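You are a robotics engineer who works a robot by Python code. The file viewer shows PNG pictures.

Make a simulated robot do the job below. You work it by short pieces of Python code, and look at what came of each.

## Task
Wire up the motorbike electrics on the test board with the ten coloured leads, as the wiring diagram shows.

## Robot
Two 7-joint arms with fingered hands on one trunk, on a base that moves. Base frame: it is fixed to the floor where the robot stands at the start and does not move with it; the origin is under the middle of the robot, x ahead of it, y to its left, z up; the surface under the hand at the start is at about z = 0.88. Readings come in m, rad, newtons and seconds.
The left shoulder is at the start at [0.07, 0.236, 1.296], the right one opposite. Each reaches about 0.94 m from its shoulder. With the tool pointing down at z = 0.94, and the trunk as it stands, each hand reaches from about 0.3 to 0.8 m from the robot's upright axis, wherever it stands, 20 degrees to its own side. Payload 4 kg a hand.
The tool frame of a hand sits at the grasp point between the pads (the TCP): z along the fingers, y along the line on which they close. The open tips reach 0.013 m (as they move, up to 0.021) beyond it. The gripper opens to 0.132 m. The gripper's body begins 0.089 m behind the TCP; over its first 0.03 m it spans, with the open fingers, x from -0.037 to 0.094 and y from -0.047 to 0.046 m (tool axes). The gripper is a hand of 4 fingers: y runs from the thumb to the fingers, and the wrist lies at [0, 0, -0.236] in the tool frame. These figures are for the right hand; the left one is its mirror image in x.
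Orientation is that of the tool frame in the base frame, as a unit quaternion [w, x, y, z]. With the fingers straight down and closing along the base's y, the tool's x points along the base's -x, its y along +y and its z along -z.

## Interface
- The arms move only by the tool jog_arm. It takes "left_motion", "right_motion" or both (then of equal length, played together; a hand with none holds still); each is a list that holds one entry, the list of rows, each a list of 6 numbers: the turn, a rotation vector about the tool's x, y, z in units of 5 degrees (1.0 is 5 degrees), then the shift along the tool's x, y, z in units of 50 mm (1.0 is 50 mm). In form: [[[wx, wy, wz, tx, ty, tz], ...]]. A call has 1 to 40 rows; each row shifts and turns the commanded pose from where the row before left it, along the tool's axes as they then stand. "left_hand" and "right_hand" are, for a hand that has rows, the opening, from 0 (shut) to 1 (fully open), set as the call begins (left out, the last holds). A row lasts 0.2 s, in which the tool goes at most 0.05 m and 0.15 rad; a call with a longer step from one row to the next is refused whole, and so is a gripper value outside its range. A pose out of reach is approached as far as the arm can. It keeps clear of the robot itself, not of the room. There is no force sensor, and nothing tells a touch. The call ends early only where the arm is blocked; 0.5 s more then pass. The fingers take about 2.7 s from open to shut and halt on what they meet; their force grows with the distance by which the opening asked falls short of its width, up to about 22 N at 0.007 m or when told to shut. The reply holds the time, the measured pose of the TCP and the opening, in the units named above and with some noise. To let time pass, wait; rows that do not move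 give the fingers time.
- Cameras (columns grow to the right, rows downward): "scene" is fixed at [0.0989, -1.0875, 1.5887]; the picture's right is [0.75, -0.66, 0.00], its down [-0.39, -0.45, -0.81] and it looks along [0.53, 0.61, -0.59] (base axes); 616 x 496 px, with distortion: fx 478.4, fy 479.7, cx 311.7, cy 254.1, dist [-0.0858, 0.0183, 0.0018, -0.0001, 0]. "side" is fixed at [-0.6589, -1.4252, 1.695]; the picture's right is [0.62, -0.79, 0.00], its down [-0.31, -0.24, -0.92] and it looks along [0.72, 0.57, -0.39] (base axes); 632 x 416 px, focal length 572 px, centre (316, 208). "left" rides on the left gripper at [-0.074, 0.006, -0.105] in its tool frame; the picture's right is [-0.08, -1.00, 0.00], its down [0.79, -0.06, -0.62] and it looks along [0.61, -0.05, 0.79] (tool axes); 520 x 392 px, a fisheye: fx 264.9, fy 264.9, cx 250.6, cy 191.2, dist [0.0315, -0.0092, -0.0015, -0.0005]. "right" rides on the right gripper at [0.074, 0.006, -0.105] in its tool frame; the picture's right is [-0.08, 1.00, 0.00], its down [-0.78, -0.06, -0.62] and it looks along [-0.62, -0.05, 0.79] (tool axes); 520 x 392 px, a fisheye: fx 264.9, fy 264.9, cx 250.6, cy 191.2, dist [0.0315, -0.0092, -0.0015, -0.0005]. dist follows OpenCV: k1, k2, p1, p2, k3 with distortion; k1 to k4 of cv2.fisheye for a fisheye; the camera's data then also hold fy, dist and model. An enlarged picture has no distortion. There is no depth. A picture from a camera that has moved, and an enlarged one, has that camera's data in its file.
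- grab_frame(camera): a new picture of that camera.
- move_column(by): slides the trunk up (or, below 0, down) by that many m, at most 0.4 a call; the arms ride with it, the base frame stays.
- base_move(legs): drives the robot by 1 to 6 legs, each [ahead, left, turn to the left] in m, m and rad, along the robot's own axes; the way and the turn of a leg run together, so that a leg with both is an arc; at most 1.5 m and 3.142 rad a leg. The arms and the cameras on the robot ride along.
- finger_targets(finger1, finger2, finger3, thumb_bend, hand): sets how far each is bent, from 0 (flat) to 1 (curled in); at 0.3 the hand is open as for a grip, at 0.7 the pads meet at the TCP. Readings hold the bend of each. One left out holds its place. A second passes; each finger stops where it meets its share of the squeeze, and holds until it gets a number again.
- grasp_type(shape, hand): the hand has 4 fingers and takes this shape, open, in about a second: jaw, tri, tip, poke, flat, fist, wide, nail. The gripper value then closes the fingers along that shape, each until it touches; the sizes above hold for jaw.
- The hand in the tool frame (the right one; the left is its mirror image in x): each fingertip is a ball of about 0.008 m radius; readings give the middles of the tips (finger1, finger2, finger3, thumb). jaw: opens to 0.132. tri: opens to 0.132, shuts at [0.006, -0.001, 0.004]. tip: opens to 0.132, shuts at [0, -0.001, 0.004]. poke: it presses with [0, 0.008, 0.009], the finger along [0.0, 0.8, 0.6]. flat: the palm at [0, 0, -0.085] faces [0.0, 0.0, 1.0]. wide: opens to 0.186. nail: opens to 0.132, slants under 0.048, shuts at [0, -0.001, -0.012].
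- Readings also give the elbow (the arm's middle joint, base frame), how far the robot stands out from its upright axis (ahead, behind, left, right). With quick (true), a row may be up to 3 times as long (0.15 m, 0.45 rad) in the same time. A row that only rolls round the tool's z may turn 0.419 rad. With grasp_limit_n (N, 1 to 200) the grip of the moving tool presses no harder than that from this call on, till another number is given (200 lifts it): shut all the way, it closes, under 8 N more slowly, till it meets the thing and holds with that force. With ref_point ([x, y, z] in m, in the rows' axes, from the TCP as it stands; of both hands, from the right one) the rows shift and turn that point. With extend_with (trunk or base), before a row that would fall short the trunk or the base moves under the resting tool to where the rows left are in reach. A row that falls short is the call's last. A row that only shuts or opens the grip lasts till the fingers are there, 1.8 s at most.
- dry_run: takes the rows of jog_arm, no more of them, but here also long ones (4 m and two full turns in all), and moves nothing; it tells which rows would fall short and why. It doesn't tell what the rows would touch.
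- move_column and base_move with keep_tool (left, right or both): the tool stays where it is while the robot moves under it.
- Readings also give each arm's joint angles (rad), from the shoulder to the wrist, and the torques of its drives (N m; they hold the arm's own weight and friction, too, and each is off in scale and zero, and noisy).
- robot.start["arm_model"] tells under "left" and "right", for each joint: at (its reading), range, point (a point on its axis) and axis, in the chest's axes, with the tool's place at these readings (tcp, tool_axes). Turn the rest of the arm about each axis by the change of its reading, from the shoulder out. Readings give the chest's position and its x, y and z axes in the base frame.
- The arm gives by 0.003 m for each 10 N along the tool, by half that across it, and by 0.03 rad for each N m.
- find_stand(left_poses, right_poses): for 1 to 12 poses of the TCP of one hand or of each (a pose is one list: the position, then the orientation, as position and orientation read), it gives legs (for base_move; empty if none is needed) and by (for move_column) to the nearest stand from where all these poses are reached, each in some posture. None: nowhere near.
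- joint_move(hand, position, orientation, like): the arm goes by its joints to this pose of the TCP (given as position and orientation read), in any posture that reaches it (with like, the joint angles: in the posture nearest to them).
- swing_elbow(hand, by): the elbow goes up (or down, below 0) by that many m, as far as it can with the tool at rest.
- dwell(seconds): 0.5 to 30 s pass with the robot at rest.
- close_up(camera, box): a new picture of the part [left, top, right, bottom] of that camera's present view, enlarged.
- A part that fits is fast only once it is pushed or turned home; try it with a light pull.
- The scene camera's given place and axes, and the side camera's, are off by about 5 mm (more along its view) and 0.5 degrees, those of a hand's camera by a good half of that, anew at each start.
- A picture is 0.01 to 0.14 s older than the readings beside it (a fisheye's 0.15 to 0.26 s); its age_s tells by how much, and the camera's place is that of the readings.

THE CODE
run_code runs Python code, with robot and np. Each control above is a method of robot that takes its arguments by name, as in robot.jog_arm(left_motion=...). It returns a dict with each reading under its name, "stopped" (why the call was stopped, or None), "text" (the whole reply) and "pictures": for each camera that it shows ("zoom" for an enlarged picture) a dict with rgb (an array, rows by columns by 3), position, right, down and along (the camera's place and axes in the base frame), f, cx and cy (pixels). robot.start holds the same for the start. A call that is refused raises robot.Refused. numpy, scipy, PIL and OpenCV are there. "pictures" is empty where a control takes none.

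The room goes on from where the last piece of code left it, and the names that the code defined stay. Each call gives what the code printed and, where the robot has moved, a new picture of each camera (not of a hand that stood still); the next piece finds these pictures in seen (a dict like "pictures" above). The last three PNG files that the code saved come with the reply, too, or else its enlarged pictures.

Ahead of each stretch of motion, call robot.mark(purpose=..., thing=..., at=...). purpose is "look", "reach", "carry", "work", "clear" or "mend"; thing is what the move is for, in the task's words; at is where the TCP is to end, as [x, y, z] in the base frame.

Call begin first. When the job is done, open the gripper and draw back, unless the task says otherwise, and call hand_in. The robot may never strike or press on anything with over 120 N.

Request:
begin()

```text
The code runs in /workdir/runs/start0.
time_s: 0.0
left_position: [0.4055, 0.0578, 1.1844]
left_orientation: [-0.001, 0.0, 1.0, 0.0]
left_opening: 0.1319
left_shape: jaw
left_bend: [0.3, 0.3, 0.3, 0.3]
left_fingertips: [[-0.0232, 0.0736, 0.0047], [0.0003, 0.0742, 0.0046], [0.0229, 0.0735, 0.0045], [-0.0005, -0.076, 0.004]]
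left_joint angles: [2.215, 0.403, -1.642, 2.04, -1.459, 0.609, -1.492]
left_joint torques: [16.27, 0.3, 8.75, -2.85, 0.28, -0.22, -0.06]
left_elbow: [0.3362, 0.3419, 1.4926]
right_position: [0.4627, -0.3745, 1.2202]
right_orientation: [-0.001, 0.0, 1.0, 0.001]
right_opening: 0.1318
right_shape: jaw
right_bend: [0.3, 0.3, 0.3, 0.3]
right_fingertips: [[0.0227, 0.0745, 0.0047], [0.0002, 0.0739, 0.0055], [-0.0234, 0.0737, 0.0056], [-0.0003, -0.0747, 0.0031]]
right_joint angles: [-0.246, 2.463, 0.365, 1.88, -1.218, 0.798, 0.745]
right_joint torques: [11.77, 7.31, 7.32, -7.16, 0.18, 0.04, 0.01]
right_elbow: [0.1685, -0.4456, 1.557]
trunk travel left (down, up): [-0.775, 0.165]
robot x, y, heading: [-0.0031, -0.0044, -0.001]
stands out: [0.518, 0.288, 0.403, 0.529]
chest position: [0.0033, -0.002, 1.2965]
chest axes: [[1.0, 0.0, -0.003], [0.0, 1.0, 0.0009], [0.003, -0.0009, 1.0]]
at 0 s; pictures: scene, right, left, side
```

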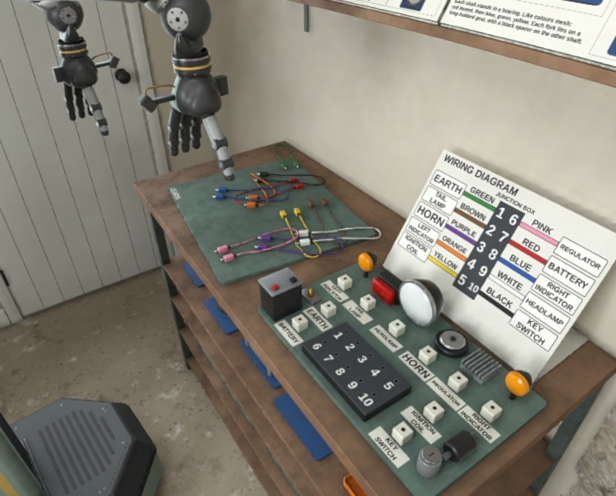

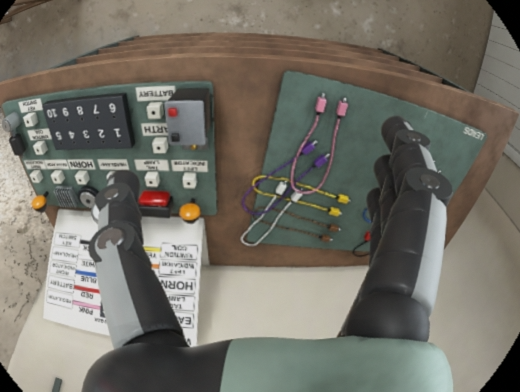

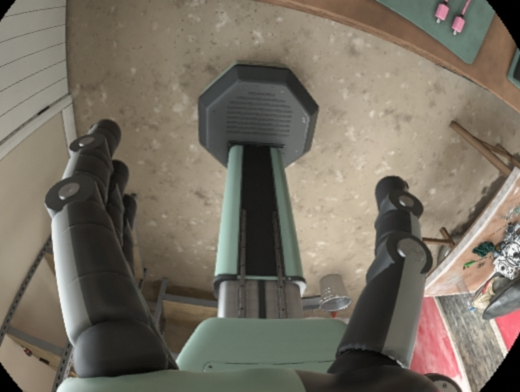

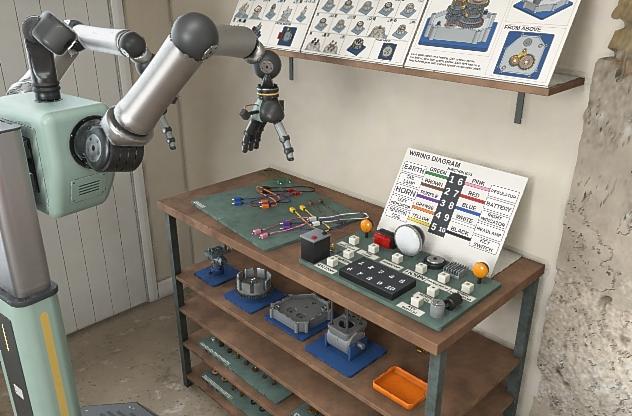

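```python
from PIL import Image
import cv2, time
print(robot.start.keys())
for k,v in robot.start['pictures'].items():
    print(k,{a:(b if a!='rgb' else b.shape) for a,b in v.items()})
print(robot.start['arm_model'])
def cu(cam,box,name):
    r=robot.close_up(camera=cam,box=box)
    p=r['pictures']['zoom']
    Image.fromarray(p['rgb']).save(name)
    return p
z1=cu('scene',[380,140,616,380],'a1.png')
z2=cu('scene',[250,240,550,496],'a2.png')
z3=cu('scene',[170,130,400,300],'a3.png')
print({a:(b if a!='rgb' else b.shape) for a,b in z1.items()})
```

```text
dict_keys(['stopped', 'text', 'time_s', 'left_position', 'left_orientation', 'left_opening', 'left_shape', 'left_bend', 'left_fingertips', 'left_joint angles', 'left_joint torques', 'left_elbow', 'right_position', 'right_orientation', 'right_opening', 'right_shape', 'right_bend', 'right_fingertips', 'right_joint angles', 'right_joint torques', 'right_elbow', 'trunk travel left (down, up)', 'robot x, y, heading', 'stands out', 'chest position', 'chest axes', 'pictures', 'arm_model'])
scene {'position': array([ 0.0989, -1.0875,  1.5887]), 'right': array([ 0.7548, -0.656 ,  0.    ]), 'down': array([-0.3875, -0.4459, -0.8069]), 'along': array([ 0.5293,  0.609 , -0.5908]), 'f': 478.4, 'cx': 311.7, 'cy': 254.1, 'fy': 479.7, 'dist': array([-0.0858,  0.0183,  0.0018, -0.0001,  0.    ]), 'model': 'radial', 'age_s': 0.08, 'rgb': (496, 616, 3)}
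right {'position': array([ 0.3896, -0.3701,  1.325 ]), 'right': array([0.0773, 0.997 , 0.0028]), 'down': array([ 0.7852, -0.0626,  0.6161]), 'along': array([ 0.6145, -0.0454, -0.7877]), 'f': 264.9, 'cx': 250.6, 'cy': 191.2, 'fy': 264.9, 'dist': array([ 0.0315, -0.0092, -0.0015, -0.0005]), 'model': 'fisheye', 'age_s': 0.239, 'rgb': (392, 520, 3)}
left {'position': array([0.4799, 0.0632, 1.2893]), 'right': array([ 7.72e-02, -9.97e-01,  7.00e-04]), 'down': array([-0.7842, -0.0603,  0.6176]), 'along': array([-0.6157, -0.0483, -0.7865]), 'f': 264.9, 'cx': 250.6, 'cy': 191.2, 'fy': 264.9, 'dist': array([ 0.0315, -0.0092, -0.0015, -0.0005]), 'model': 'fisheye', 'age_s': 0.228, 'rgb': (392, 520, 3)}
side {'position': array([-0.6589, -1.4252,  1.695 ]), 'right': array([ 0.6174, -0.7866,  0.    ]), 'down': array([-0.3052, -0.2395, -0.9217]), 'along': array([ 0.725 ,  0.5691, -0.388 ]), 'f': 571.5, 'cx': 316.0, 'cy': 208.0, 'age_s': 0.09, 'rgb': (416, 632, 3)}
{'left': {'at': [2.21535, 0.40352, -1.64218, 2.04012, -1.45979, 0.60877, -1.49156], 'range': [[-1.15192, 2.96706], [-0.40143, 2.56563], [-2.56563, 2.56563], [0.03491, 2.51327], [-1.46608, 1.46608], [-2.00713, 2.00713], [-3.00197, 3.00197]], 'point': [[0.0661, 0.1634, 0.0003], [0.0661, 0.2367, 0.0003], [0.1426, 0.2777, 0.058], [0.3321, 0.3444, 0.1985], [0.3535, 0.0634, 0.1913], [0.3986, 0.0598, 0.1272], [0.3989, 0.0598, 0.0722]], 'axis': [[0.0, -1.0, 0.0009], [-0.6032, 0.0007, 0.7976], [-0.7336, -0.3931, -0.5544], [0.5793, 0.0649, -0.8125], [-0.815, 0.0642, -0.5759], [0.0789, 0.9969, -0.0004], [-0.0049, 0.0008, 1.0]], 'slides': [False, False, False, False, False, False, False], 'tcp': [0.3997, 0.0596, -0.1092], 'tool_axes': [[-1.0, -0.0002, -0.0049], [-0.0002, 1.0, -0.0008], [0.0049, -0.0008, -1.0]]}, 'right': {'at': [-0.24539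, 2.46336, 0.36512, 1.87972, -1.21911, 0.79762, 0.74543], 'range': [[-1.15192, 2.96706], [-0.40143, 2.56563], [-2.56563, 2.56563], [0.03491, 2.51327], [-1.46608, 1.46608], [-2.00713, 2.00713], [-3.00197, 3.00197]], 'point': [[0.0661, -0.1611, 0.0006], [0.0661, -0.2343, 0.0007], [0.0856, -0.2996, 0.0795], [0.1612, -0.4433, 0.2632], [0.4164, -0.3318, 0.2194], [0.4548, -0.3731, 0.1649], [0.4551, -0.3732, 0.1099]], 'axis': [[0.0, -1.0, 0.0009], [-0.9707, 0.0002, 0.2401], [0.187, -0.6268, 0.7564], [-0.2059, 0.7279, 0.654], [0.4702, -0.5126, 0.7185], [0.7347, 0.6783, 0.0031], [0.005, -0.0009, -1.0]], 'slides': [False, False, False, False, False, False, False], 'tcp': [0.456, -0.3733, -0.0715], 'tool_axes': [[-1.0, 0.0, -0.005], [0.0, 1.0, -0.0009], [0.005, -0.0009, -1.0]]}}
{'position': array([ 0.0989, -1.0875,  1.5887]), 'right': array([ 0.7548, -0.656 ,  0.    ]), 'down': array([-0.3875, -0.4459, -0.8069]), 'along': array([ 0.5293,  0.609 , -0.5908]), 'f': 961.5, 'cx': -55.4, 'cy': 238.8, 'age_s': 0.08, 'rgb': (500, 616, 3)}
at 0 s; pictures: a1.png, a2.png, a3.png
```

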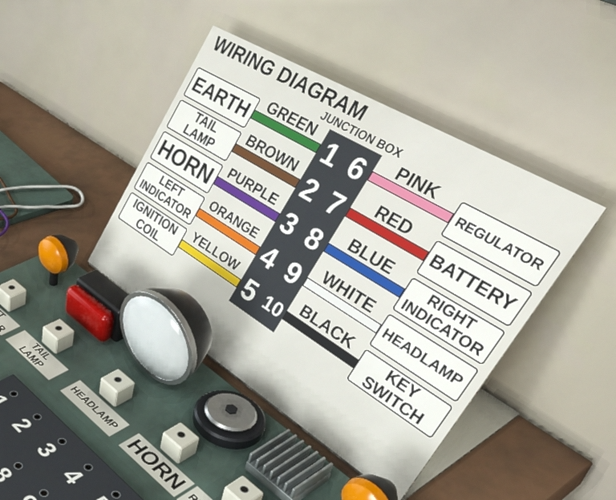

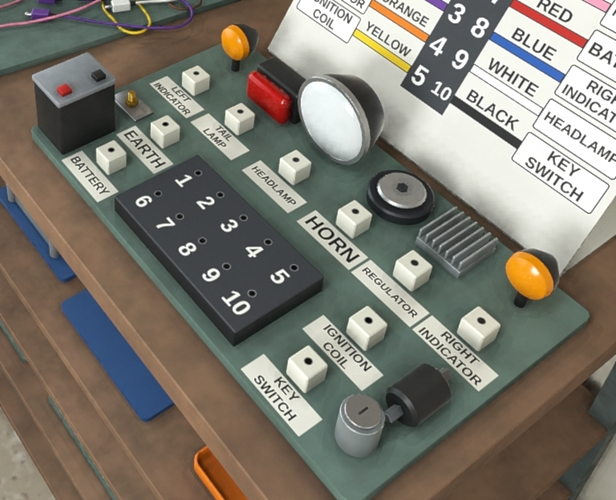

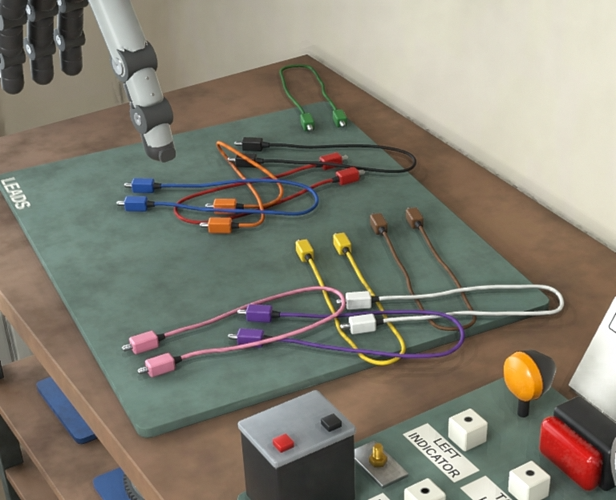

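```python
z4=cu('scene',[205,155,335,225],'a1.png')
z5=cu('scene',[205,190,390,280],'a2.png')
z6=cu('right',[230,80,380,255],'a3.png')
for z in (z4,z5,z6): print({a:(b if a!='rgb' else b.shape) for a,b in z.items()})
```

```text
{'position': array([ 0.0989, -1.0875,  1.5887]), 'right': array([ 0.7548, -0.656 ,  0.    ]), 'down': array([-0.3875, -0.4459, -0.8069]), 'along': array([ 0.5293,  0.609 , -0.5908]), 'f': 2249.6, 'cx': 505.9, 'cy': 553.0, 'age_s': 0.08, 'rgb': (500, 616, 3)}
{'position': array([ 0.0989, -1.0875,  1.5887]), 'right': array([ 0.7548, -0.656 ,  0.    ]), 'down': array([-0.3875, -0.4459, -0.8069]), 'along': array([ 0.5293,  0.609 , -0.5908]), 'f': 1584.6, 'cx': 355.5, 'cy': 313.8, 'age_s': 0.08, 'rgb': (500, 616, 3)}
{'position': array([ 0.3896, -0.3701,  1.325 ]), 'right': array([0.0773, 0.997 , 0.0028]), 'down': array([ 0.7852, -0.0626,  0.6161]), 'along': array([ 0.6145, -0.0454, -0.7877]), 'f': 695.9, 'cx': 93.1, 'cy': 335.3, 'age_s': 0.239, 'rgb': (520, 520, 3)}
at 0 s; pictures: a1.png, a2.png, a3.png
```

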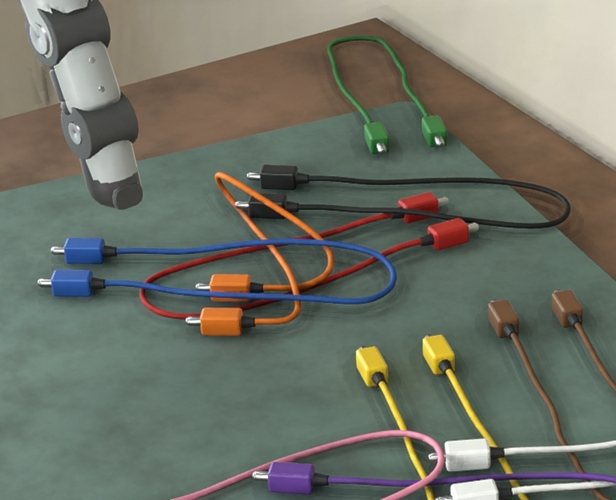

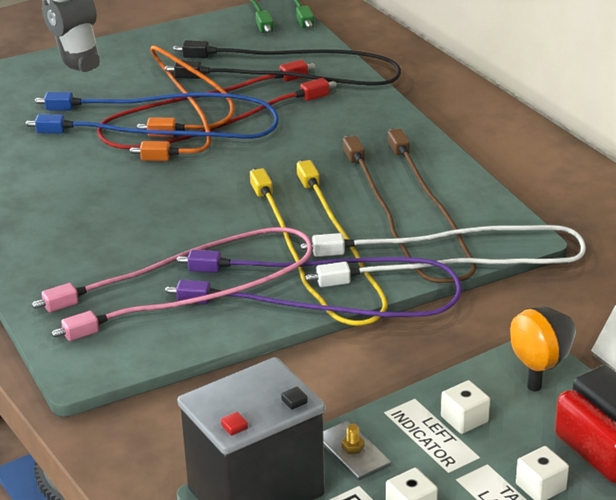

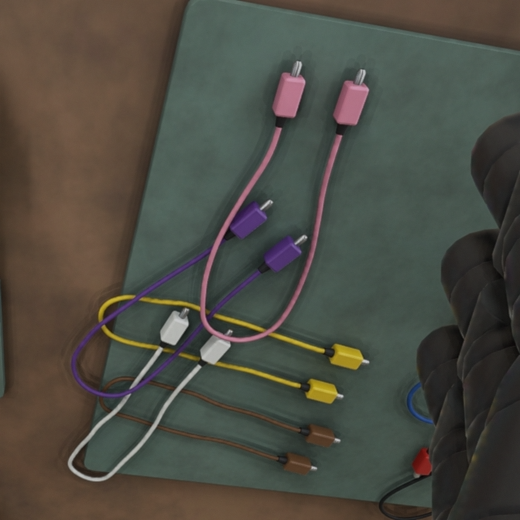

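```python
import os
print(os.getcwd())
from scipy.spatial.transform import Rotation as Rot
from scipy.optimize import least_squares
np.set_printoptions(precision=4,suppress=True,linewidth=160)
def Rcam(p):
    M=np.array([p['right'],p['down'],p['along']],float).T
    u,s,vt=np.linalg.svd(M); return u@vt
def ray_c(p,uv):
    uv=np.array(uv,float).reshape(-1,1,2)
    K=np.array([[p['f'],0,p['cx']],[0,p.get('fy',p['f']),p['cy']],[0,0,1]])
    if p.get('model')=='fisheye': n=cv2.fisheye.undistortPoints(uv,K,np.array(p['dist']))
    elif p.get('model')=='radial': n=cv2.undistortPoints(uv,K,np.array(p['dist']))
    else: n=(uv-K[:2,2])/np.array([K[0,0],K[1,1]])
    n=n.reshape(-1,2); d=np.c_[n,np.ones(len(n))]
    return d/np.linalg.norm(d,axis=1,keepdims=True)
def ray(p,uv): return (ray_c(p,uv)@Rcam(p).T).squeeze()
def proj(p,X):
    X=np.array(X,float).reshape(-1,3); c=(X-p['position'])@Rcam(p)
    fx,fy=p['f'],p.get('fy',p['f'])
    if p.get('model')=='fisheye':
        r=np.hypot(c[:,0],c[:,1])+1e-12; th=np.arctan2(r,c[:,2]); k=p['dist']
        td=th*(1+k[0]*th**2+k[1]*th**4+k[2]*th**6+k[3]*th**8); x=c[:,0]/r*td; y=c[:,1]/r*td
    else:
        x=c[:,0]/c[:,2]; y=c[:,1]/c[:,2]
        if p.get('model')=='radial':
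            k1,k2,p1,p2,k3=p['dist']; r2=x*x+y*y; g=1+k1*r2+k2*r2**2+k3*r2**3
            x,y=x*g+2*p1*x*y+p2*(r2+2*x*x), y*g+p1*(r2+2*y*y)+2*p2*x*y
    return np.c_[fx*x+p['cx'],fy*y+p['cy']].squeeze()
def onz(p,uv,z):
    d=ray(p,uv).reshape(-1,3); t=(z-p['position'][2])/d[:,2]
    return (p['position']+d*t[:,None]).squeeze()
def tri(obs):
    A=np.zeros((3,3));b=np.zeros(3)
    for p,uv in obs:
        d=ray(p,uv); M=np.eye(3)-np.outer(d,d); A+=M; b+=M@p['position']
    X=np.linalg.solve(A,b)
    return X,[float(np.round(1000*np.linalg.norm(np.cross(X-p['position'],ray(p,uv))),2)) for p,uv in obs]
def cuz(cam,box):
    return robot.close_up(camera=cam,box=[int(round(b)) for b in box])['pictures']['zoom']
def save(p,name,scale=1):
    im=p['rgb'] if isinstance(p,dict) else p
    if scale!=1: im=cv2.resize(im,None,fx=scale,fy=scale,interpolation=cv2.INTER_CUBIC)
    Image.fromarray(im).save(name)
zb_s=cuz('scene',[285,305,425,425]); save(zb_s,'a1.png')
zb_r=cuz('right',[10,75,210,225]); save(zb_r,'a2.png')
zb_d=cuz('side',[295,215,505,335]); save(zb_d,'a3.png')
```

```text
/workdir/runs/start0
at 0 s; pictures: a1.png, a2.png, a3.png
```

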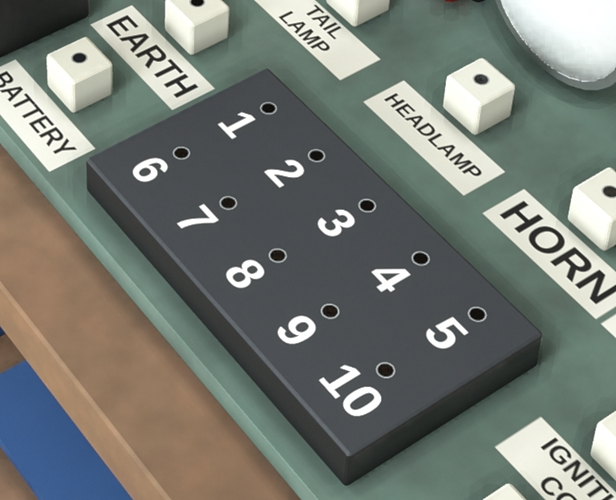

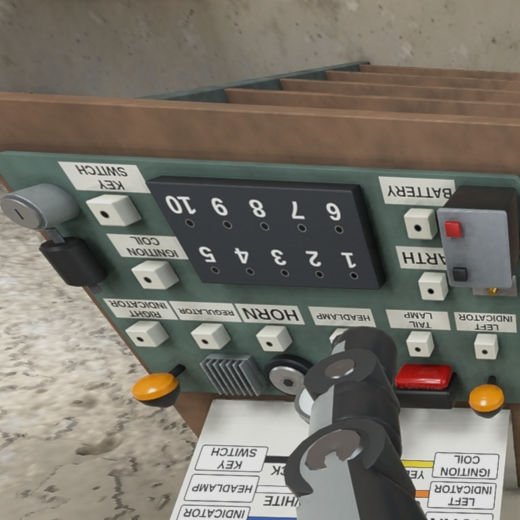

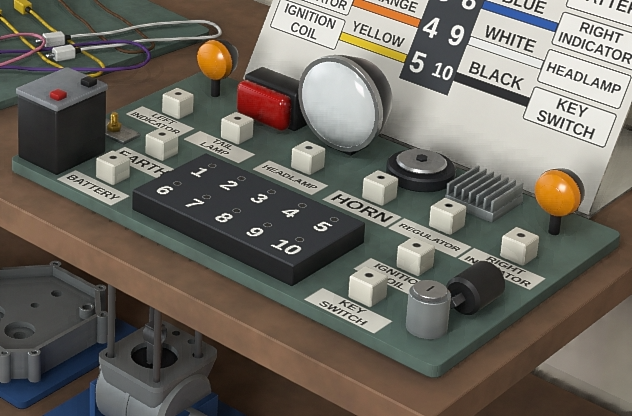

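```python
S0={'1':((268,108),(353,276),(213,171)),'5':((477,314),(215,270),None),'6':((181,153),(339,229),None),'10':((385,370),(190,223),None)}
for k,v in S0.items(): print(k,tri([(zb_s,v[0]),(zb_r,v[1])]))
named={'LEFT':((196,72),(485,346),(177,94)),'TAIL':((239,110),(419,346),(237,120)),'HEAD':((295,158),None,(307,148)),'HORN':((354,209),(270,340),(380,178)),'REG':((413,261),(204,338),(449,206)),'RIGHT':((481,320),(141,336),(520,236)),'IGN':((368,319),(148,276),(416,247)),'KEY':((308,361),(103,211),(368,278)),'EARTH':((165,123),(432,286),(161,135)),'BATT':((111,149),(419,223),(113,157))}
for k,v in named.items():
    obs=[(c,u) for c,u in zip((z2,zb_r,zb_d),v) if u is not None]
    print(k,tri(obs))
# plugs
for k,a,b in [('pink1',(58,297),(289,95)),('pink2',(78,325),(351,102))]:
    pass
print(tri([(z5,(58,297)),(z6,(351,102))]),tri([(z5,(78,325)),(z6,(289,95))]))
print(tri([(z5,(260,181)),(z6,(346,356))]),tri([(z5,(398,141)),(z6,(297,464))]))
```

```text
1 (array([ 0.5795, -0.6302,  0.9149]), [5.19, 5.19])
5 (array([ 0.5634, -0.7739,  0.9115]), [5.62, 5.62])
6 (array([ 0.5297, -0.6235,  0.9142]), [5.04, 5.04])
10 (array([ 0.5134, -0.7675,  0.9114]), [5.04, 5.04])
LEFT (array([ 0.6878, -0.515 ,  0.9137]), [10.07, 11.3, 3.45])
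TAIL (array([ 0.6808, -0.5936,  0.9114]), [9.05, 9.3, 3.84])
HEAD (array([ 0.6923, -0.6725,  0.899 ]), [1.21, 1.21])
HORN (array([ 0.6599, -0.7685,  0.9106]), [8.97, 10.4, 3.22])
REG (array([ 0.6506, -0.8447,  0.9106]), [8.3, 10.05, 3.4])
RIGHT (array([ 0.643 , -0.9196,  0.9085]), [7.9, 9.92, 2.36])
IGN (array([ 0.5689, -0.8545,  0.9091]), [7.58, 9.08, 2.55])
KEY (array([ 0.4981, -0.8465,  0.9096]), [6.32, 6.99, 1.81])
EARTH (array([ 0.6032, -0.5541,  0.9126]), [8.41, 9.48, 3.53])
BATT (array([ 0.5335, -0.5459,  0.9138]), [6.62, 8.55, 3.82])
(array([ 0.5529, -0.2259,  0.9079]), [3.69, 3.69]) (array([ 0.546 , -0.2634,  0.9066]), [3.55, 3.55])
(array([ 0.763 , -0.1969,  0.9054]), [7.38, 7.38]) (array([ 0.8957, -0.2197,  0.9007]), [8.4, 8.4])
at 0 s; pictures: none, as the robot has not moved
```

```python
P0=robot.start['pictures']
names=['1','2','3','4','5','6','7','8','9','10','LEFT','TAIL','HEAD','HORN','REG','RIGHT','IGN','KEY','EARTH','BATT']
js=dict(zip(names[:10],[(268,108),(316,155),(367,205),(420,258),(477,314),(181,153),(228,203),(277,255),(330,311),(385,370)]))
jr=dict(zip(names[:10],[(353,276),(319,275),(284,273),(249,272),(215,270),(339,229),(301,228),(264,226),(227,225),(190,223)]))
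jd=dict(zip(names[:10],[(212,171),(242,183),(272,196),(303,210),(335,224),(177,183),(207,197),(237,211),(269,225),(301,240)]))
rough={'scene':{},'right':{},'side':{}}
for k in names[:10]:
    rough['scene'][k]=ray(zb_s,js[k]); rough['right'][k]=ray(zb_r,jr[k])
for k,v in named.items():
    for c,z,u in zip(('scene','right','side'),(z2,zb_r,zb_d),v):
        if u is not None: rough[c][k]=ray(z,u)
def zoom_at(cam,full,d,half=26):
    uv=proj(full,full['position']+d)
    return cuz(cam,[uv[0]-half,uv[1]-half,uv[0]+half,uv[1]+half])
def dark_blob(z,uv,r):
    g=cv2.cvtColor(z['rgb'],cv2.COLOR_RGB2GRAY).astype(float); g=cv2.GaussianBlur(g,(0,0),1.0)
    u,v=int(round(uv[0])),int(round(uv[1]))
    return g[max(0,v-r):v+r+1,max(0,u-r):u+r+1]
ZZ={}
for c in rough:
    tiles=[]
    for k in names:
        if k not in rough[c]: tiles.append(np.zeros((150,150,3),np.uint8)); continue
        z=zoom_at(c,P0[c],rough[c][k],half=40); ZZ[c,k]=z
        uv=proj(z,z['position']+rough[c][k])
        t=cv2.getRectSubPix(z['rgb'],(50,50),tuple(map(float,uv)))
        tiles.append(cv2.resize(t,(150,150),interpolation=cv2.INTER_CUBIC))
    print(c,z['f'],z['rgb'].shape)
    save(np.vstack([np.hstack(tiles[i*5:i*5+5]) for i in range(4)]),f'm_{c}.png')
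```

```text
scene 2985.5 (500, 616, 3)
Traceback (most recent call last):
  File "code5", line 25, in <module>
    z=zoom_at(c,P0[c],rough[c][k],half=40); ZZ[c,k]=z
  File "code5", line 15, in zoom_at
    return cuz(cam,[uv[0]-half,uv[1]-half,uv[0]+half,uv[1]+half])
  File "code3", line 41, in cuz
    return robot.close_up(camera=cam,box=[int(round(b)) for b in box])['pictures']['zoom']
           ~~~~~~~~~~~~~~^^^^^^^^^^^^^^^^^^^^^^^^^^^^^^^^^^^^^^^^^^^^^
Refused: -6 is not a number from 0 to 520
at 0 s; pictures: m_scene.png
```

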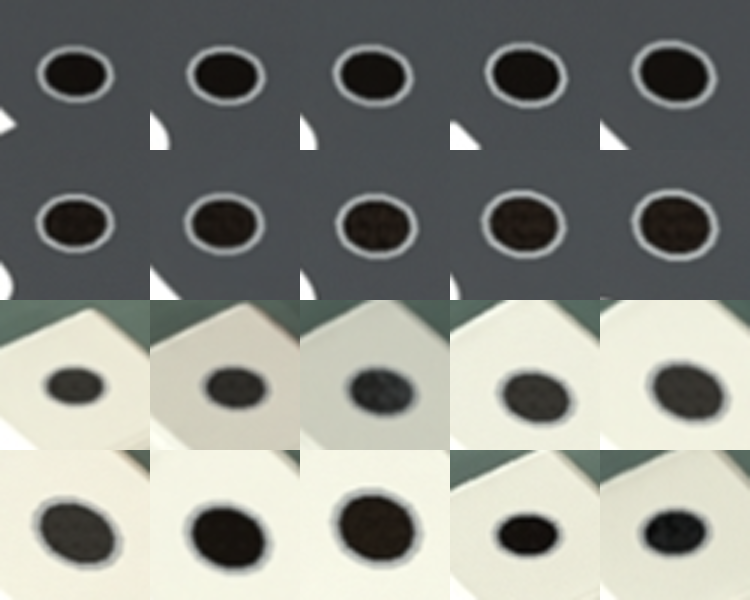

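```python
SZ={'scene':(616,496),'side':(632,416),'right':(520,392),'left':(520,392)}
def zoom_uv(cam,uv,half=40):
    W,H=SZ[cam]; hx=half; hy=half*H/W
    u=np.clip(uv[0],hx,W-hx); v=np.clip(uv[1],hy,H-hy)
    return cuz(cam,[max(0,u-hx),max(0,v-hy),min(W,u+hx),min(H,v+hy)])
def hole_c(z,uv,r=25):
    g=cv2.cvtColor(z['rgb'],cv2.COLOR_RGB2GRAY).astype(np.float32)
    s=4; n=2*r
    t=cv2.getRectSubPix(g,(n,n),tuple(map(float,uv))); t=cv2.resize(t,None,fx=s,fy=s,interpolation=cv2.INTER_CUBIC)
    b=cv2.GaussianBlur(t,(0,0),5)
    yy,xx=np.mgrid[:n*s,:n*s]; c=(n*s-1)/2
    sc=b+0.006*((xx-c)**2+(yy-c)**2)
    y0,x0=np.unravel_index(np.argmin(sc),sc.shape)
    lo=b[y0,x0]; best=None
    for th in (lo+18,lo+28,lo+40,lo+55):
        m=(t<th).astype(np.uint8); nl,lab=cv2.connectedComponents(m,connectivity=4); 
        if lab[y0,x0]==0: continue
        mm=lab==lab[y0,x0]
        if mm[0].any() or mm[-1].any() or mm[:,0].any() or mm[:,-1].any(): break
        best=mm
    if best is None: return None,t
    cx_,cy_=xx[best].mean(),yy[best].mean()
    vis=cv2.cvtColor(np.clip(t,0,255).astype(np.uint8),cv2.COLOR_GRAY2RGB)
    cs,_=cv2.findContours(best.astype(np.uint8),cv2.RETR_EXTERNAL,cv2.CHAIN_APPROX_NONE); cv2.drawContours(vis,cs,-1,(255,0,0),1)
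    return np.array(uv)+(np.array([cx_,cy_])-c)/s, vis
for k in names[:10]:
    X=tri([(zb_s,js[k]),(zb_r,jr[k])])[0]
    rough['side'][k]=ray(zb_d,jd[k])
OBS={}
for c in rough:
    tiles=[]
    for k in names:
        if k not in rough[c]: tiles.append(np.zeros((150,150,3),np.uint8)); continue
        z=zoom_uv(c,proj(P0[c],P0[c]['position']+rough[c][k]),half=45); ZZ[c,k]=z
        uv=proj(z,z['position']+rough[c][k])
        u,vis=hole_c(z,uv,r=25 if c!='side' else 18)
        if u is not None: OBS[c,k]=ray_c(z,u)[0]
        else: vis=cv2.cvtColor(np.clip(vis,0,255).astype(np.uint8),cv2.COLOR_GRAY2RGB)
        tiles.append(cv2.resize(vis,(150,150),interpolation=cv2.INTER_AREA))
    print(c,z['f'],z['rgb'].shape)
    save(np.vstack([np.hstack(tiles[i*5:i*5+5]) for i in range(4)]),f'm_{c}.png')
```

```text
scene 3260.7 (500, 616, 3)
right 1212.4 (520, 520, 3)
side 3962.2 (416, 632, 3)
at 0 s; pictures: m_scene.png, m_right.png, m_side.png
```

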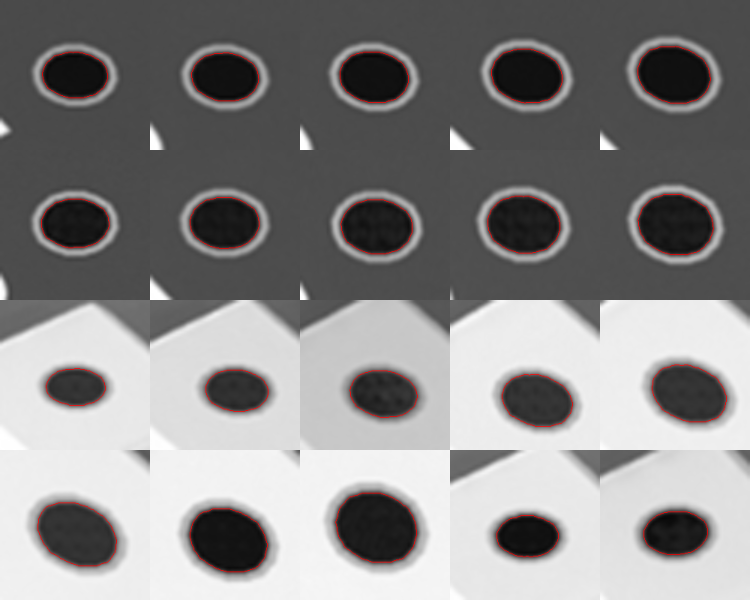

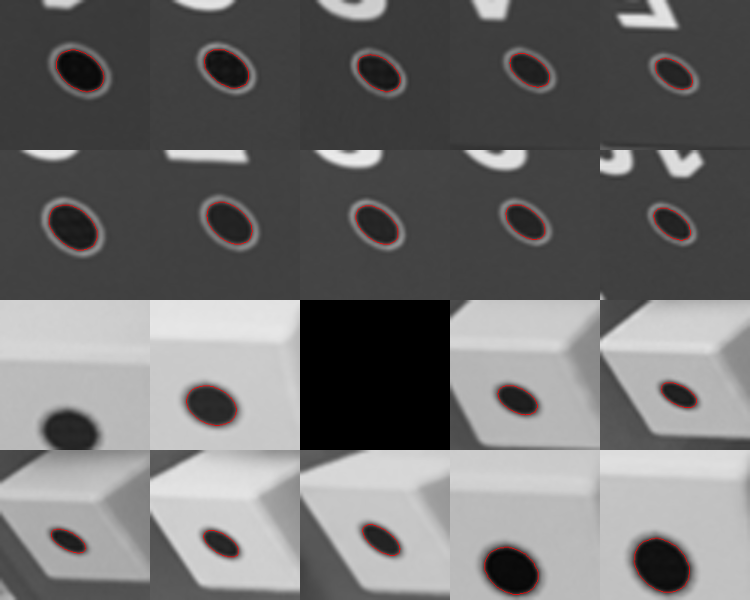

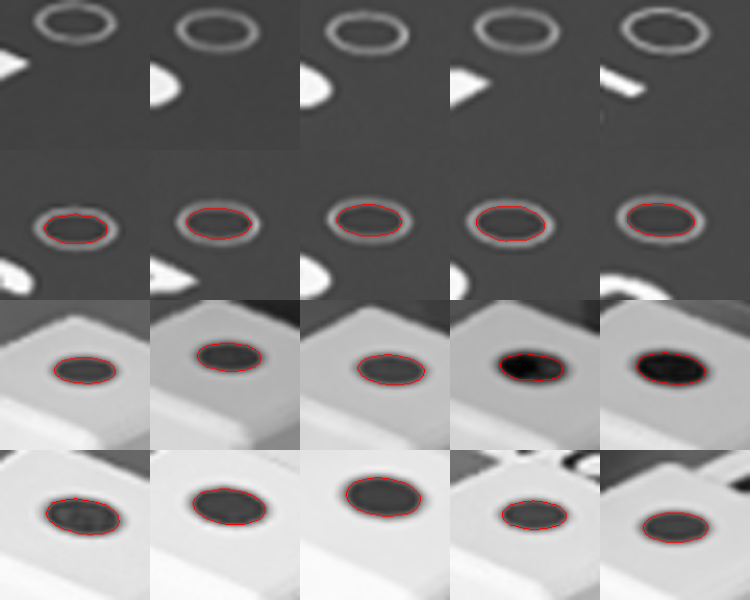

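```python
z=ZZ['right','LEFT']; uv=proj(z,z['position']+rough['right']['LEFT'])+[-2,18]; u,_=hole_c(z,uv); OBS['right','LEFT']=ray_c(z,u)[0]
for k in names[:5]:
    z=ZZ['side',k]; uv=proj(z,z['position']+rough['side'][k])+[0,-11]; u,_=hole_c(z,uv,18); OBS['side',k]=ray_c(z,u)[0]
cams=['scene','side','right']
def bundle0():
    X0=np.array([tri([(dict(P0[c],f=1,fy=1,cx=0,cy=0,model=None),OBS[c,k][:2]/OBS[c,k][2]) for c in cams if (c,k) in OBS])[0] for k in names])
    def unpack(x):
        return x[:18].reshape(3,6),x[18:58].reshape(20,2),x[58],x[59]
    def res(x):
        C,XY,z1_,z2_=unpack(x); r=[]
        for i,c in enumerate(cams):
            R=Rot.from_rotvec(C[i,:3]).as_matrix()@Rcam(P0[c]); o=P0[c]['position']+C[i,3:]
            for j,k in enumerate(names):
                if (c,k) in OBS:
                    X=np.r_[XY[j],z1_ if j<10 else z2_]; d=(X-o)@R; d/=np.linalg.norm(d)
                    r+=list((d-OBS[c,k])/(0.0002 if c=='right' else 0.0001))
            s=0.6 if c=='right' else 1
            r+=list(C[i,:3]/(np.radians(0.5)*s))+list(C[i,3:]/(0.005*s))
        return np.array(r)
    s=least_squares(res,np.r_[np.zeros(18),X0[:,:2].ravel(),0.91,0.91])
    return unpack(s.x),s
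(C,XY,zj,zw),s=bundle0()
print(np.degrees(C[:,:3]),C[:,3:]*1000,zj,zw,np.sqrt(np.mean(s.fun**2)))
for k,p in zip(names,XY): print(k,p)
print(np.linalg.norm(np.diff(XY[:5],axis=0),axis=1),np.linalg.norm(XY[:5]-XY[5:10],axis=1))
```

```text
[[-0.2369  0.4986 -0.1351]
 [-0.0169 -0.0225  0.0529]
 [-0.437  -0.4065 -0.1358]] [[ 2.3436  1.7533 -3.3356]
 [-0.9542 -2.3523 -1.903 ]
 [-0.5002  0.2156  1.8859]] 0.9114769377967044 0.9115510157706528 0.27292831678354834
1 [ 0.579  -0.6356]
2 [ 0.5747 -0.6716]
3 [ 0.5702 -0.7076]
4 [ 0.5658 -0.7436]
5 [ 0.5613 -0.7796]
6 [ 0.5291 -0.6294]
7 [ 0.5247 -0.6654]
8 [ 0.5202 -0.7015]
9 [ 0.5158 -0.7374]
10 [ 0.5113 -0.7734]
LEFT [ 0.6899 -0.5193]
TAIL [ 0.68   -0.5993]
HEAD [ 0.6689 -0.6894]
HORN [ 0.6583 -0.7743]
REG [ 0.6491 -0.8493]
RIGHT [ 0.6398 -0.9244]
IGN [ 0.5666 -0.8595]
KEY [ 0.4966 -0.8508]
EARTH [ 0.6037 -0.5595]
BATT [ 0.5337 -0.5508]
[0.0362 0.0363 0.0363 0.0362] [0.0503 0.0503 0.0504 0.0504 0.0504]
at 0 s; pictures: none, as the robot has not moved
```

```python
CAL={c:C[i].copy() for i,c in enumerate(cams)}
def fix(p,c):
    R=Rot.from_rotvec(CAL[c][:3]).as_matrix()@Rcam(p)
    return dict(p,position=p['position']+CAL[c][3:],right=R[:,0],down=R[:,1],along=R[:,2])
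def ortho(ps,x0,x1,y0,y1,z,res=0.0005):
    # picture: up = +x, left = +y
    xs=np.arange(x1,x0,-res); ys=np.arange(y1,y0,-res)
    Xg,Yg=np.meshgrid(xs,ys,indexing='ij'); P=np.c_[Xg.ravel(),Yg.ravel(),np.full(Xg.size,z)]
    out=np.zeros(Xg.shape+(3,),np.uint8)
    for p in ps:
        uv=proj(p,P).reshape(Xg.shape+(2,)).astype(np.float32); H,W=p['rgb'].shape[:2]
        front=(((P-p['position'])@p['along'])>0).reshape(Xg.shape)
        m=(uv[...,0]>1)&(uv[...,0]<W-2)&(uv[...,1]>1)&(uv[...,1]<H-2)&front
        im=cv2.remap(p['rgb'],uv[...,0],uv[...,1],cv2.INTER_CUBIC); out[m]=im[m]
    return out
def grid(im,x0,x1,y0,y1,res,step=0.05):
    im=im.copy()
    for x in np.arange(np.ceil(x0/step)*step,x1,step):
        r=int(round((x1-x)/res)); cv2.line(im,(0,r),(8,r),(255,255,0),1); cv2.putText(im,f'{x:.2f}',(10,r+4),0,0.4,(255,255,0),1)
        for y in np.arange(np.ceil(y0/step)*step,y1,step):
            c=int(round((y1-y)/res)); cv2.drawMarker(im,(c,r),(255,255,0),cv2.MARKER_CROSS,5,1)
    for y in np.arange(np.ceil(y0/step)*step,y1,step):
        c=int(round((y1-y)/res)); cv2.putText(im,f'{y:.2f}',(c-18,12),0,0.4,(255,255,0),1)
    return im
def tiles_for(cam,box,w=100):
    W,H=SZ[cam]; h=w*H/W; out=[]
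    nx=int(np.ceil((box[2]-box[0])/(w*0.9))); ny=int(np.ceil((box[3]-box[1])/(h*0.9)))
    for u in np.linspace(box[0]+w/2,box[2]-w/2,max(nx,1)):
        for v in np.linspace(box[1]+h/2,box[3]-h/2,max(ny,1)):
            out.append(zoom_uv(cam,(u,v),w/2))
    return out
T_sc=tiles_for('scene',[130,130,616,496],110)
T_scf=[fix(t,'scene') for t in T_sc]
b=(0.42,1.0,-0.42,0.2)
save(grid(ortho(T_scf,*b,0.905,0.0006),*b,0.0006),'a1.png')
b2=(0.42,0.85,-1.0,-0.42)
save(grid(ortho(T_scf,*b2,0.9115,0.0006),*b2,0.0006),'a2.png')
```

```text
at 0 s; pictures: a1.png, a2.png
```

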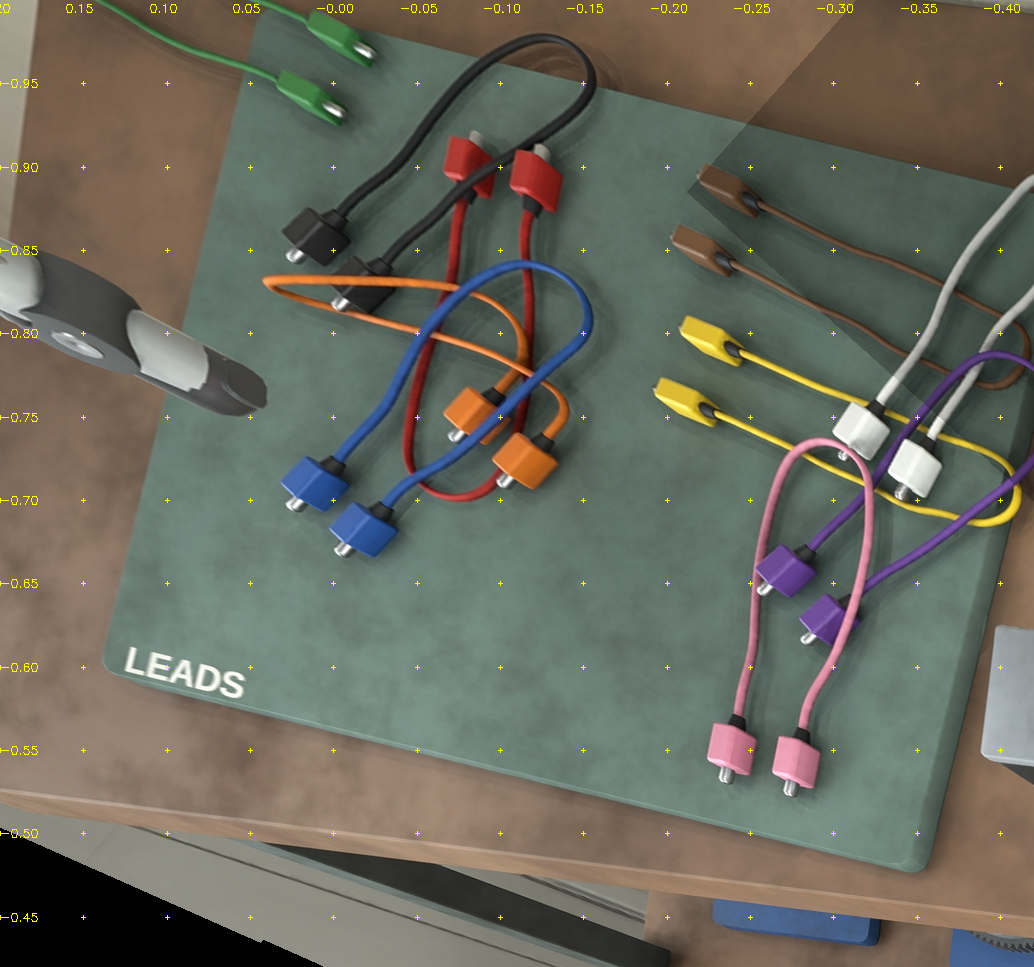

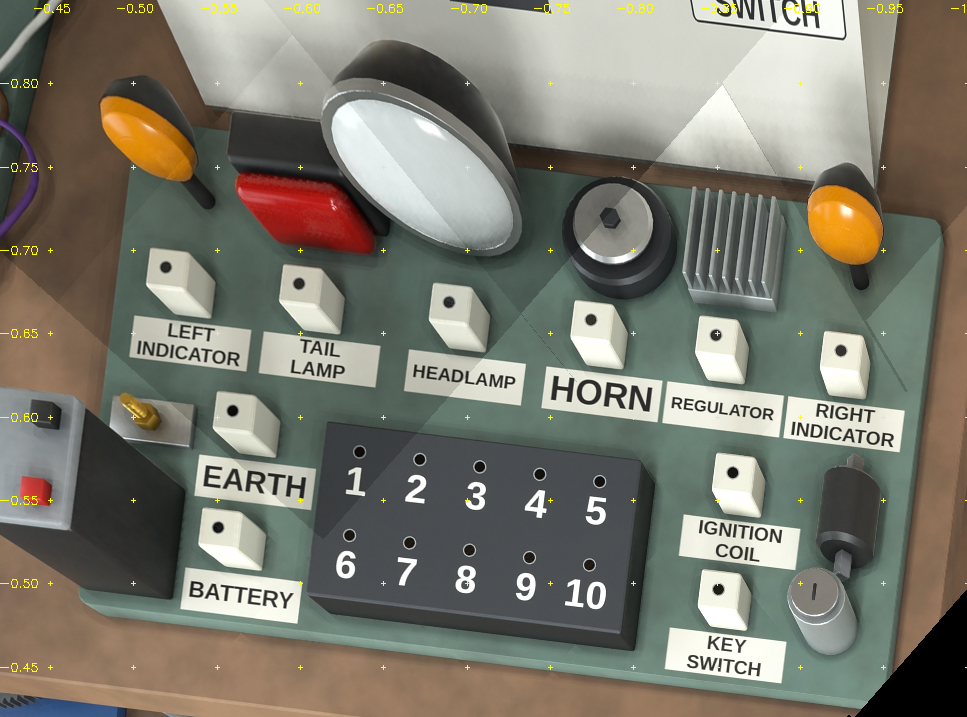

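```python
F0={c:fix(P0[c],c) for c in cams}
def zoomX(cam,X,half=45,full=None):
    full=full or F0[cam]
    return zoom_uv(cam,proj(full,X),half)
pk_s=fix(zoomX('scene',[0.55,-0.255,0.9],30),'scene'); save(pk_s,'a1.png',1.5)
pk_r=fix(zoomX('right',[0.55,-0.255,0.9],30),'right'); save(pk_r,'a2.png',1.5)
pk_d=fix(zoomX('side',[0.55,-0.255,0.9],30),'side'); save(pk_d,'a3.png',1.5)
print(pk_s['f'],pk_r['f'],pk_d['f'])
```

```text
4867.6 1939.8 5943.3
at 0 s; pictures: a1.png, a2.png, a3.png
```

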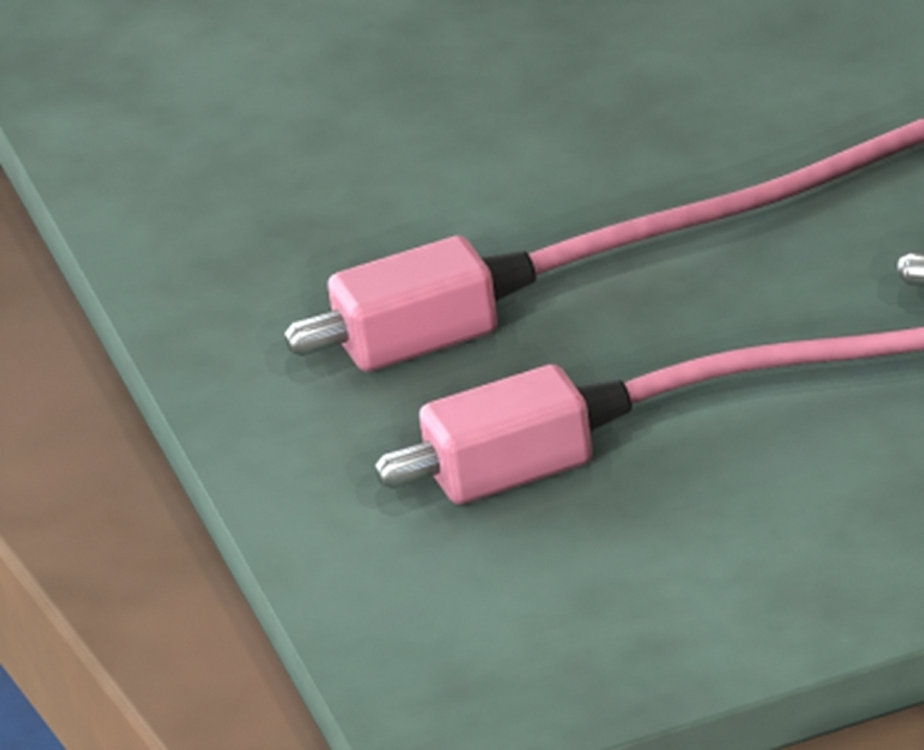

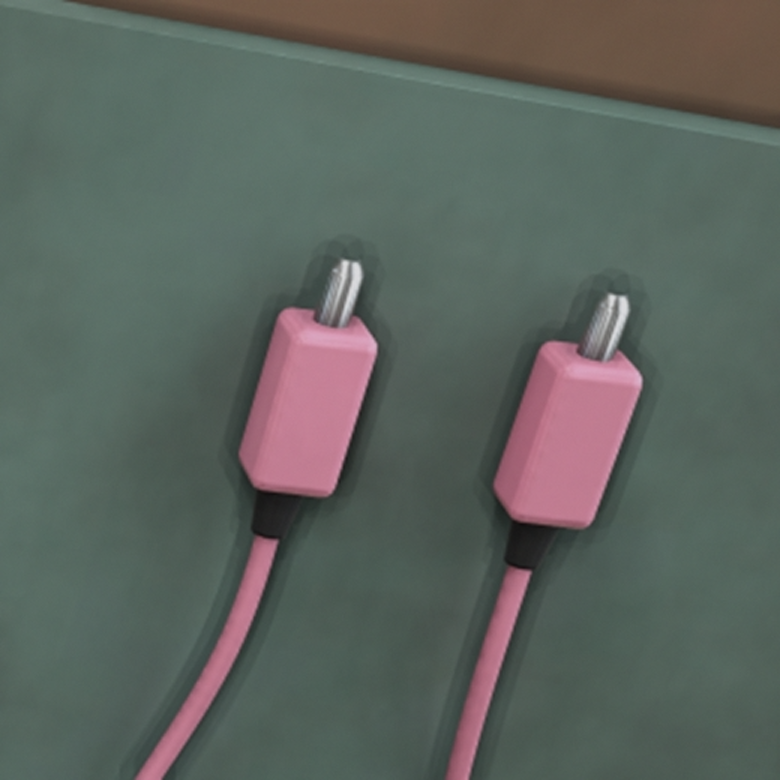

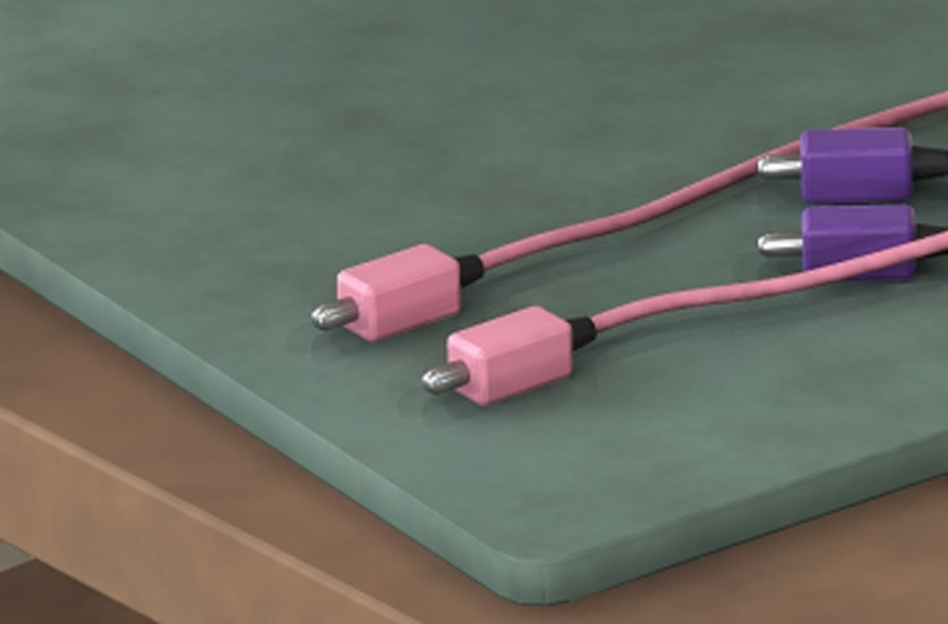

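```python
s=1/1.5
def T3(a,b,c=None):
    obs=[(pk_s,np.array(a)*s),(pk_r,np.array(b)*s)]
    if c is not None: obs.append((pk_d,np.array(c)*s))
    return tri(obs)
tipA=T3((380,470),(351,262),(425,382)); endA=T3((627,394),(265,535),(592,327))
tipB=T3((289,338),(619,295),(315,317)); endB=T3((531,264),(518,567),(480,265))
print(tipA,endA,np.linalg.norm(tipA[0]-endA[0])); print(tipB,endB,np.linalg.norm(tipB[0]-endB[0]))
def plug_pts(c,a,n,L=0.026,W=0.016,pin=0.011,boot=0.008):
    a=np.array(a,float);a/=np.linalg.norm(a); n=np.array(n,float); n=n-a*(n@a); n/=np.linalg.norm(n); b=np.cross(a,n)
    V=np.array([c+a*i*L/2+n*j*W/2+b*k*W/2 for i in(-1,1) for j in (-1,1) for k in (-1,1)])
    E=[(0,1),(0,2),(1,3),(2,3),(4,5),(4,6),(5,7),(6,7),(0,4),(1,5),(2,6),(3,7)]
    segs=[(V[i],V[j]) for i,j in E]+[(c+a*L/2,c+a*(L/2+pin)),(c-a*L/2,c-a*(L/2+boot))]
    return segs
def draw(p,segs,col=(255,255,0),scale=1.5,im=None):
    if im is None: im=cv2.resize(p['rgb'],None,fx=scale,fy=scale,interpolation=cv2.INTER_CUBIC)
    for A,B in segs:
        u=(proj(p,np.linspace(A,B,4))+0.5)*scale-0.5
        cv2.polylines(im,[np.round(u*16).astype(np.int32)],False,col,1,cv2.LINE_AA,4)
    return im
segs=[]
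for t,e in ((tipA,endA),(tipB,endB)):
    a=t[0]-e[0]; a[2]=0; a/=np.linalg.norm(a); c=t[0]-a*(0.011+0.013); c[2]=(t[0][2]+e[0][2])/2
    segs+=plug_pts(c,a,[0,0,1])
save(draw(pk_s,segs),'a1.png');save(draw(pk_r,segs),'a2.png');save(draw(pk_d,segs),'a3.png')
```

```text
(array([ 0.5313, -0.2574,  0.8917]), [0.11, 0.17, 0.23]) (array([ 0.5716, -0.2666,  0.8919]), [0.16, 0.06, 0.16]) 0.041362863579874676
(array([ 0.5392, -0.2181,  0.8919]), [0.11, 0.05, 0.08]) (array([ 0.5797, -0.2271,  0.8919]), [0.27, 0.15, 0.21]) 0.041539511988341236
at 0 s; pictures: a1.png, a2.png, a3.png
```

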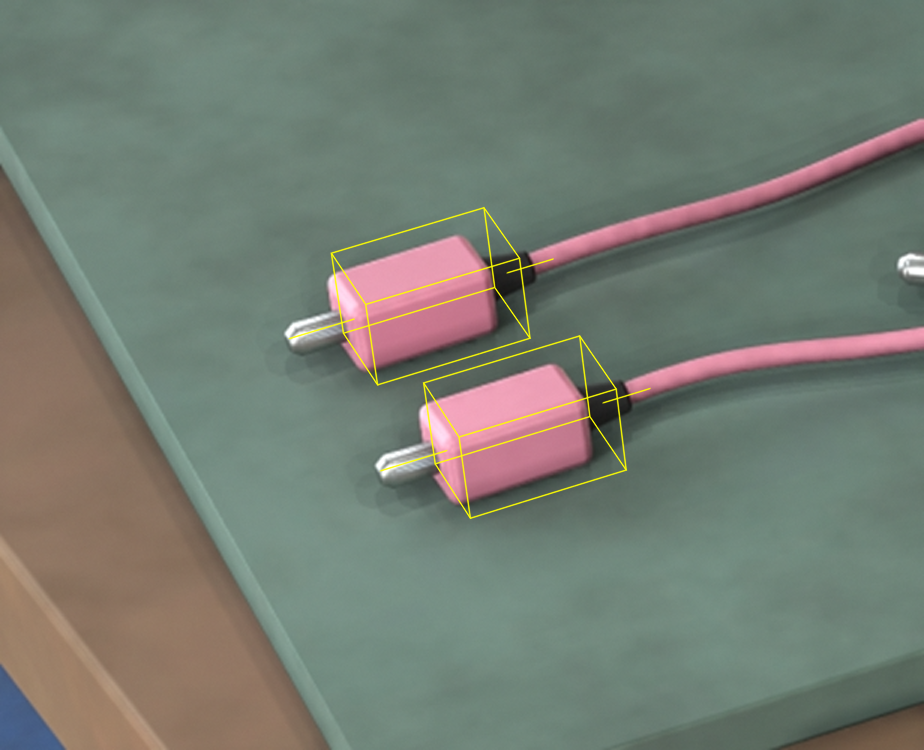

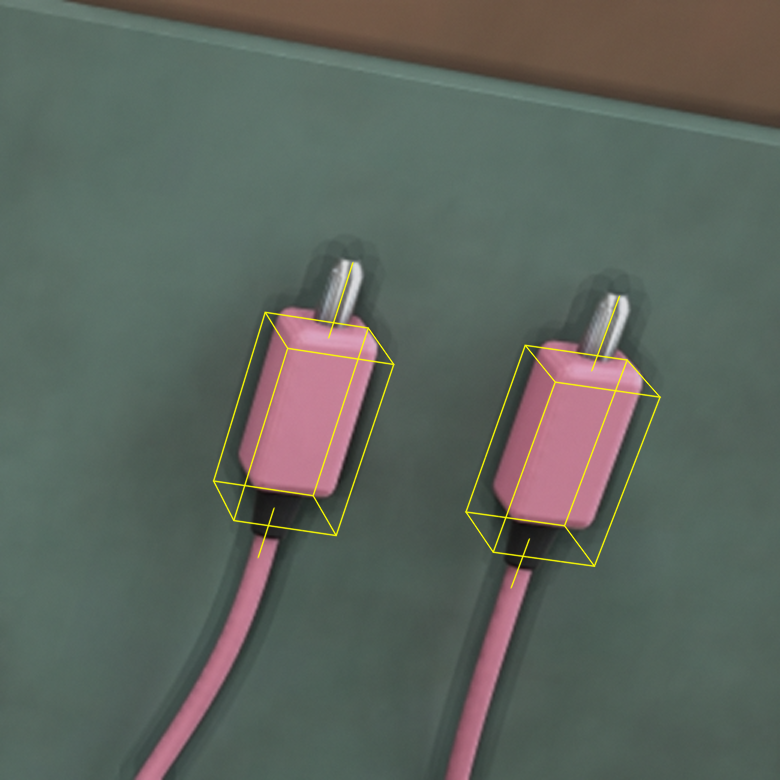

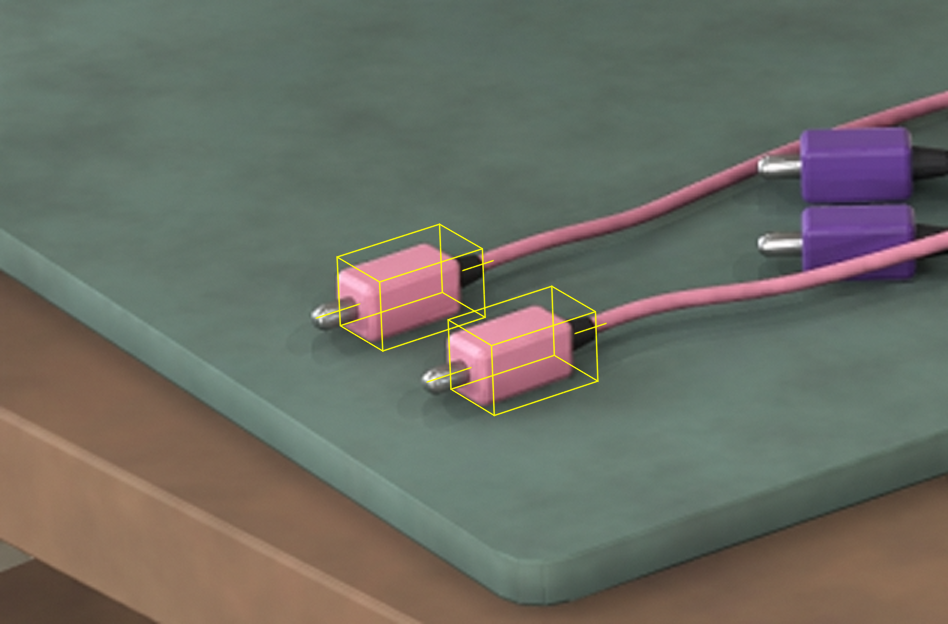

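```python
segs=[]
for t,e in ((tipA,endA),(tipB,endB)):
    a=t[0]-e[0]; a[2]=0; a/=np.linalg.norm(a); c=t[0]-a*(0.010+0.012); c[2]=(t[0][2]+e[0][2])/2
    segs+=plug_pts(c,a,[0,0,1],L=0.024,W=0.014,pin=0.010,boot=0.008)
save(np.hstack([draw(pk_s,segs)[200:550,250:700],draw(pk_r,segs)[230:580,220:680]]),'a1.png')
h1=cuz('scene',[20,0,260,200]); save(h1,'a2.png',1.5)
h2=cuz('side',[130,10,330,180]); save(h2,'a3.png',1.5)
```

```text
at 0 s; pictures: a1.png, a2.png, a3.png
```

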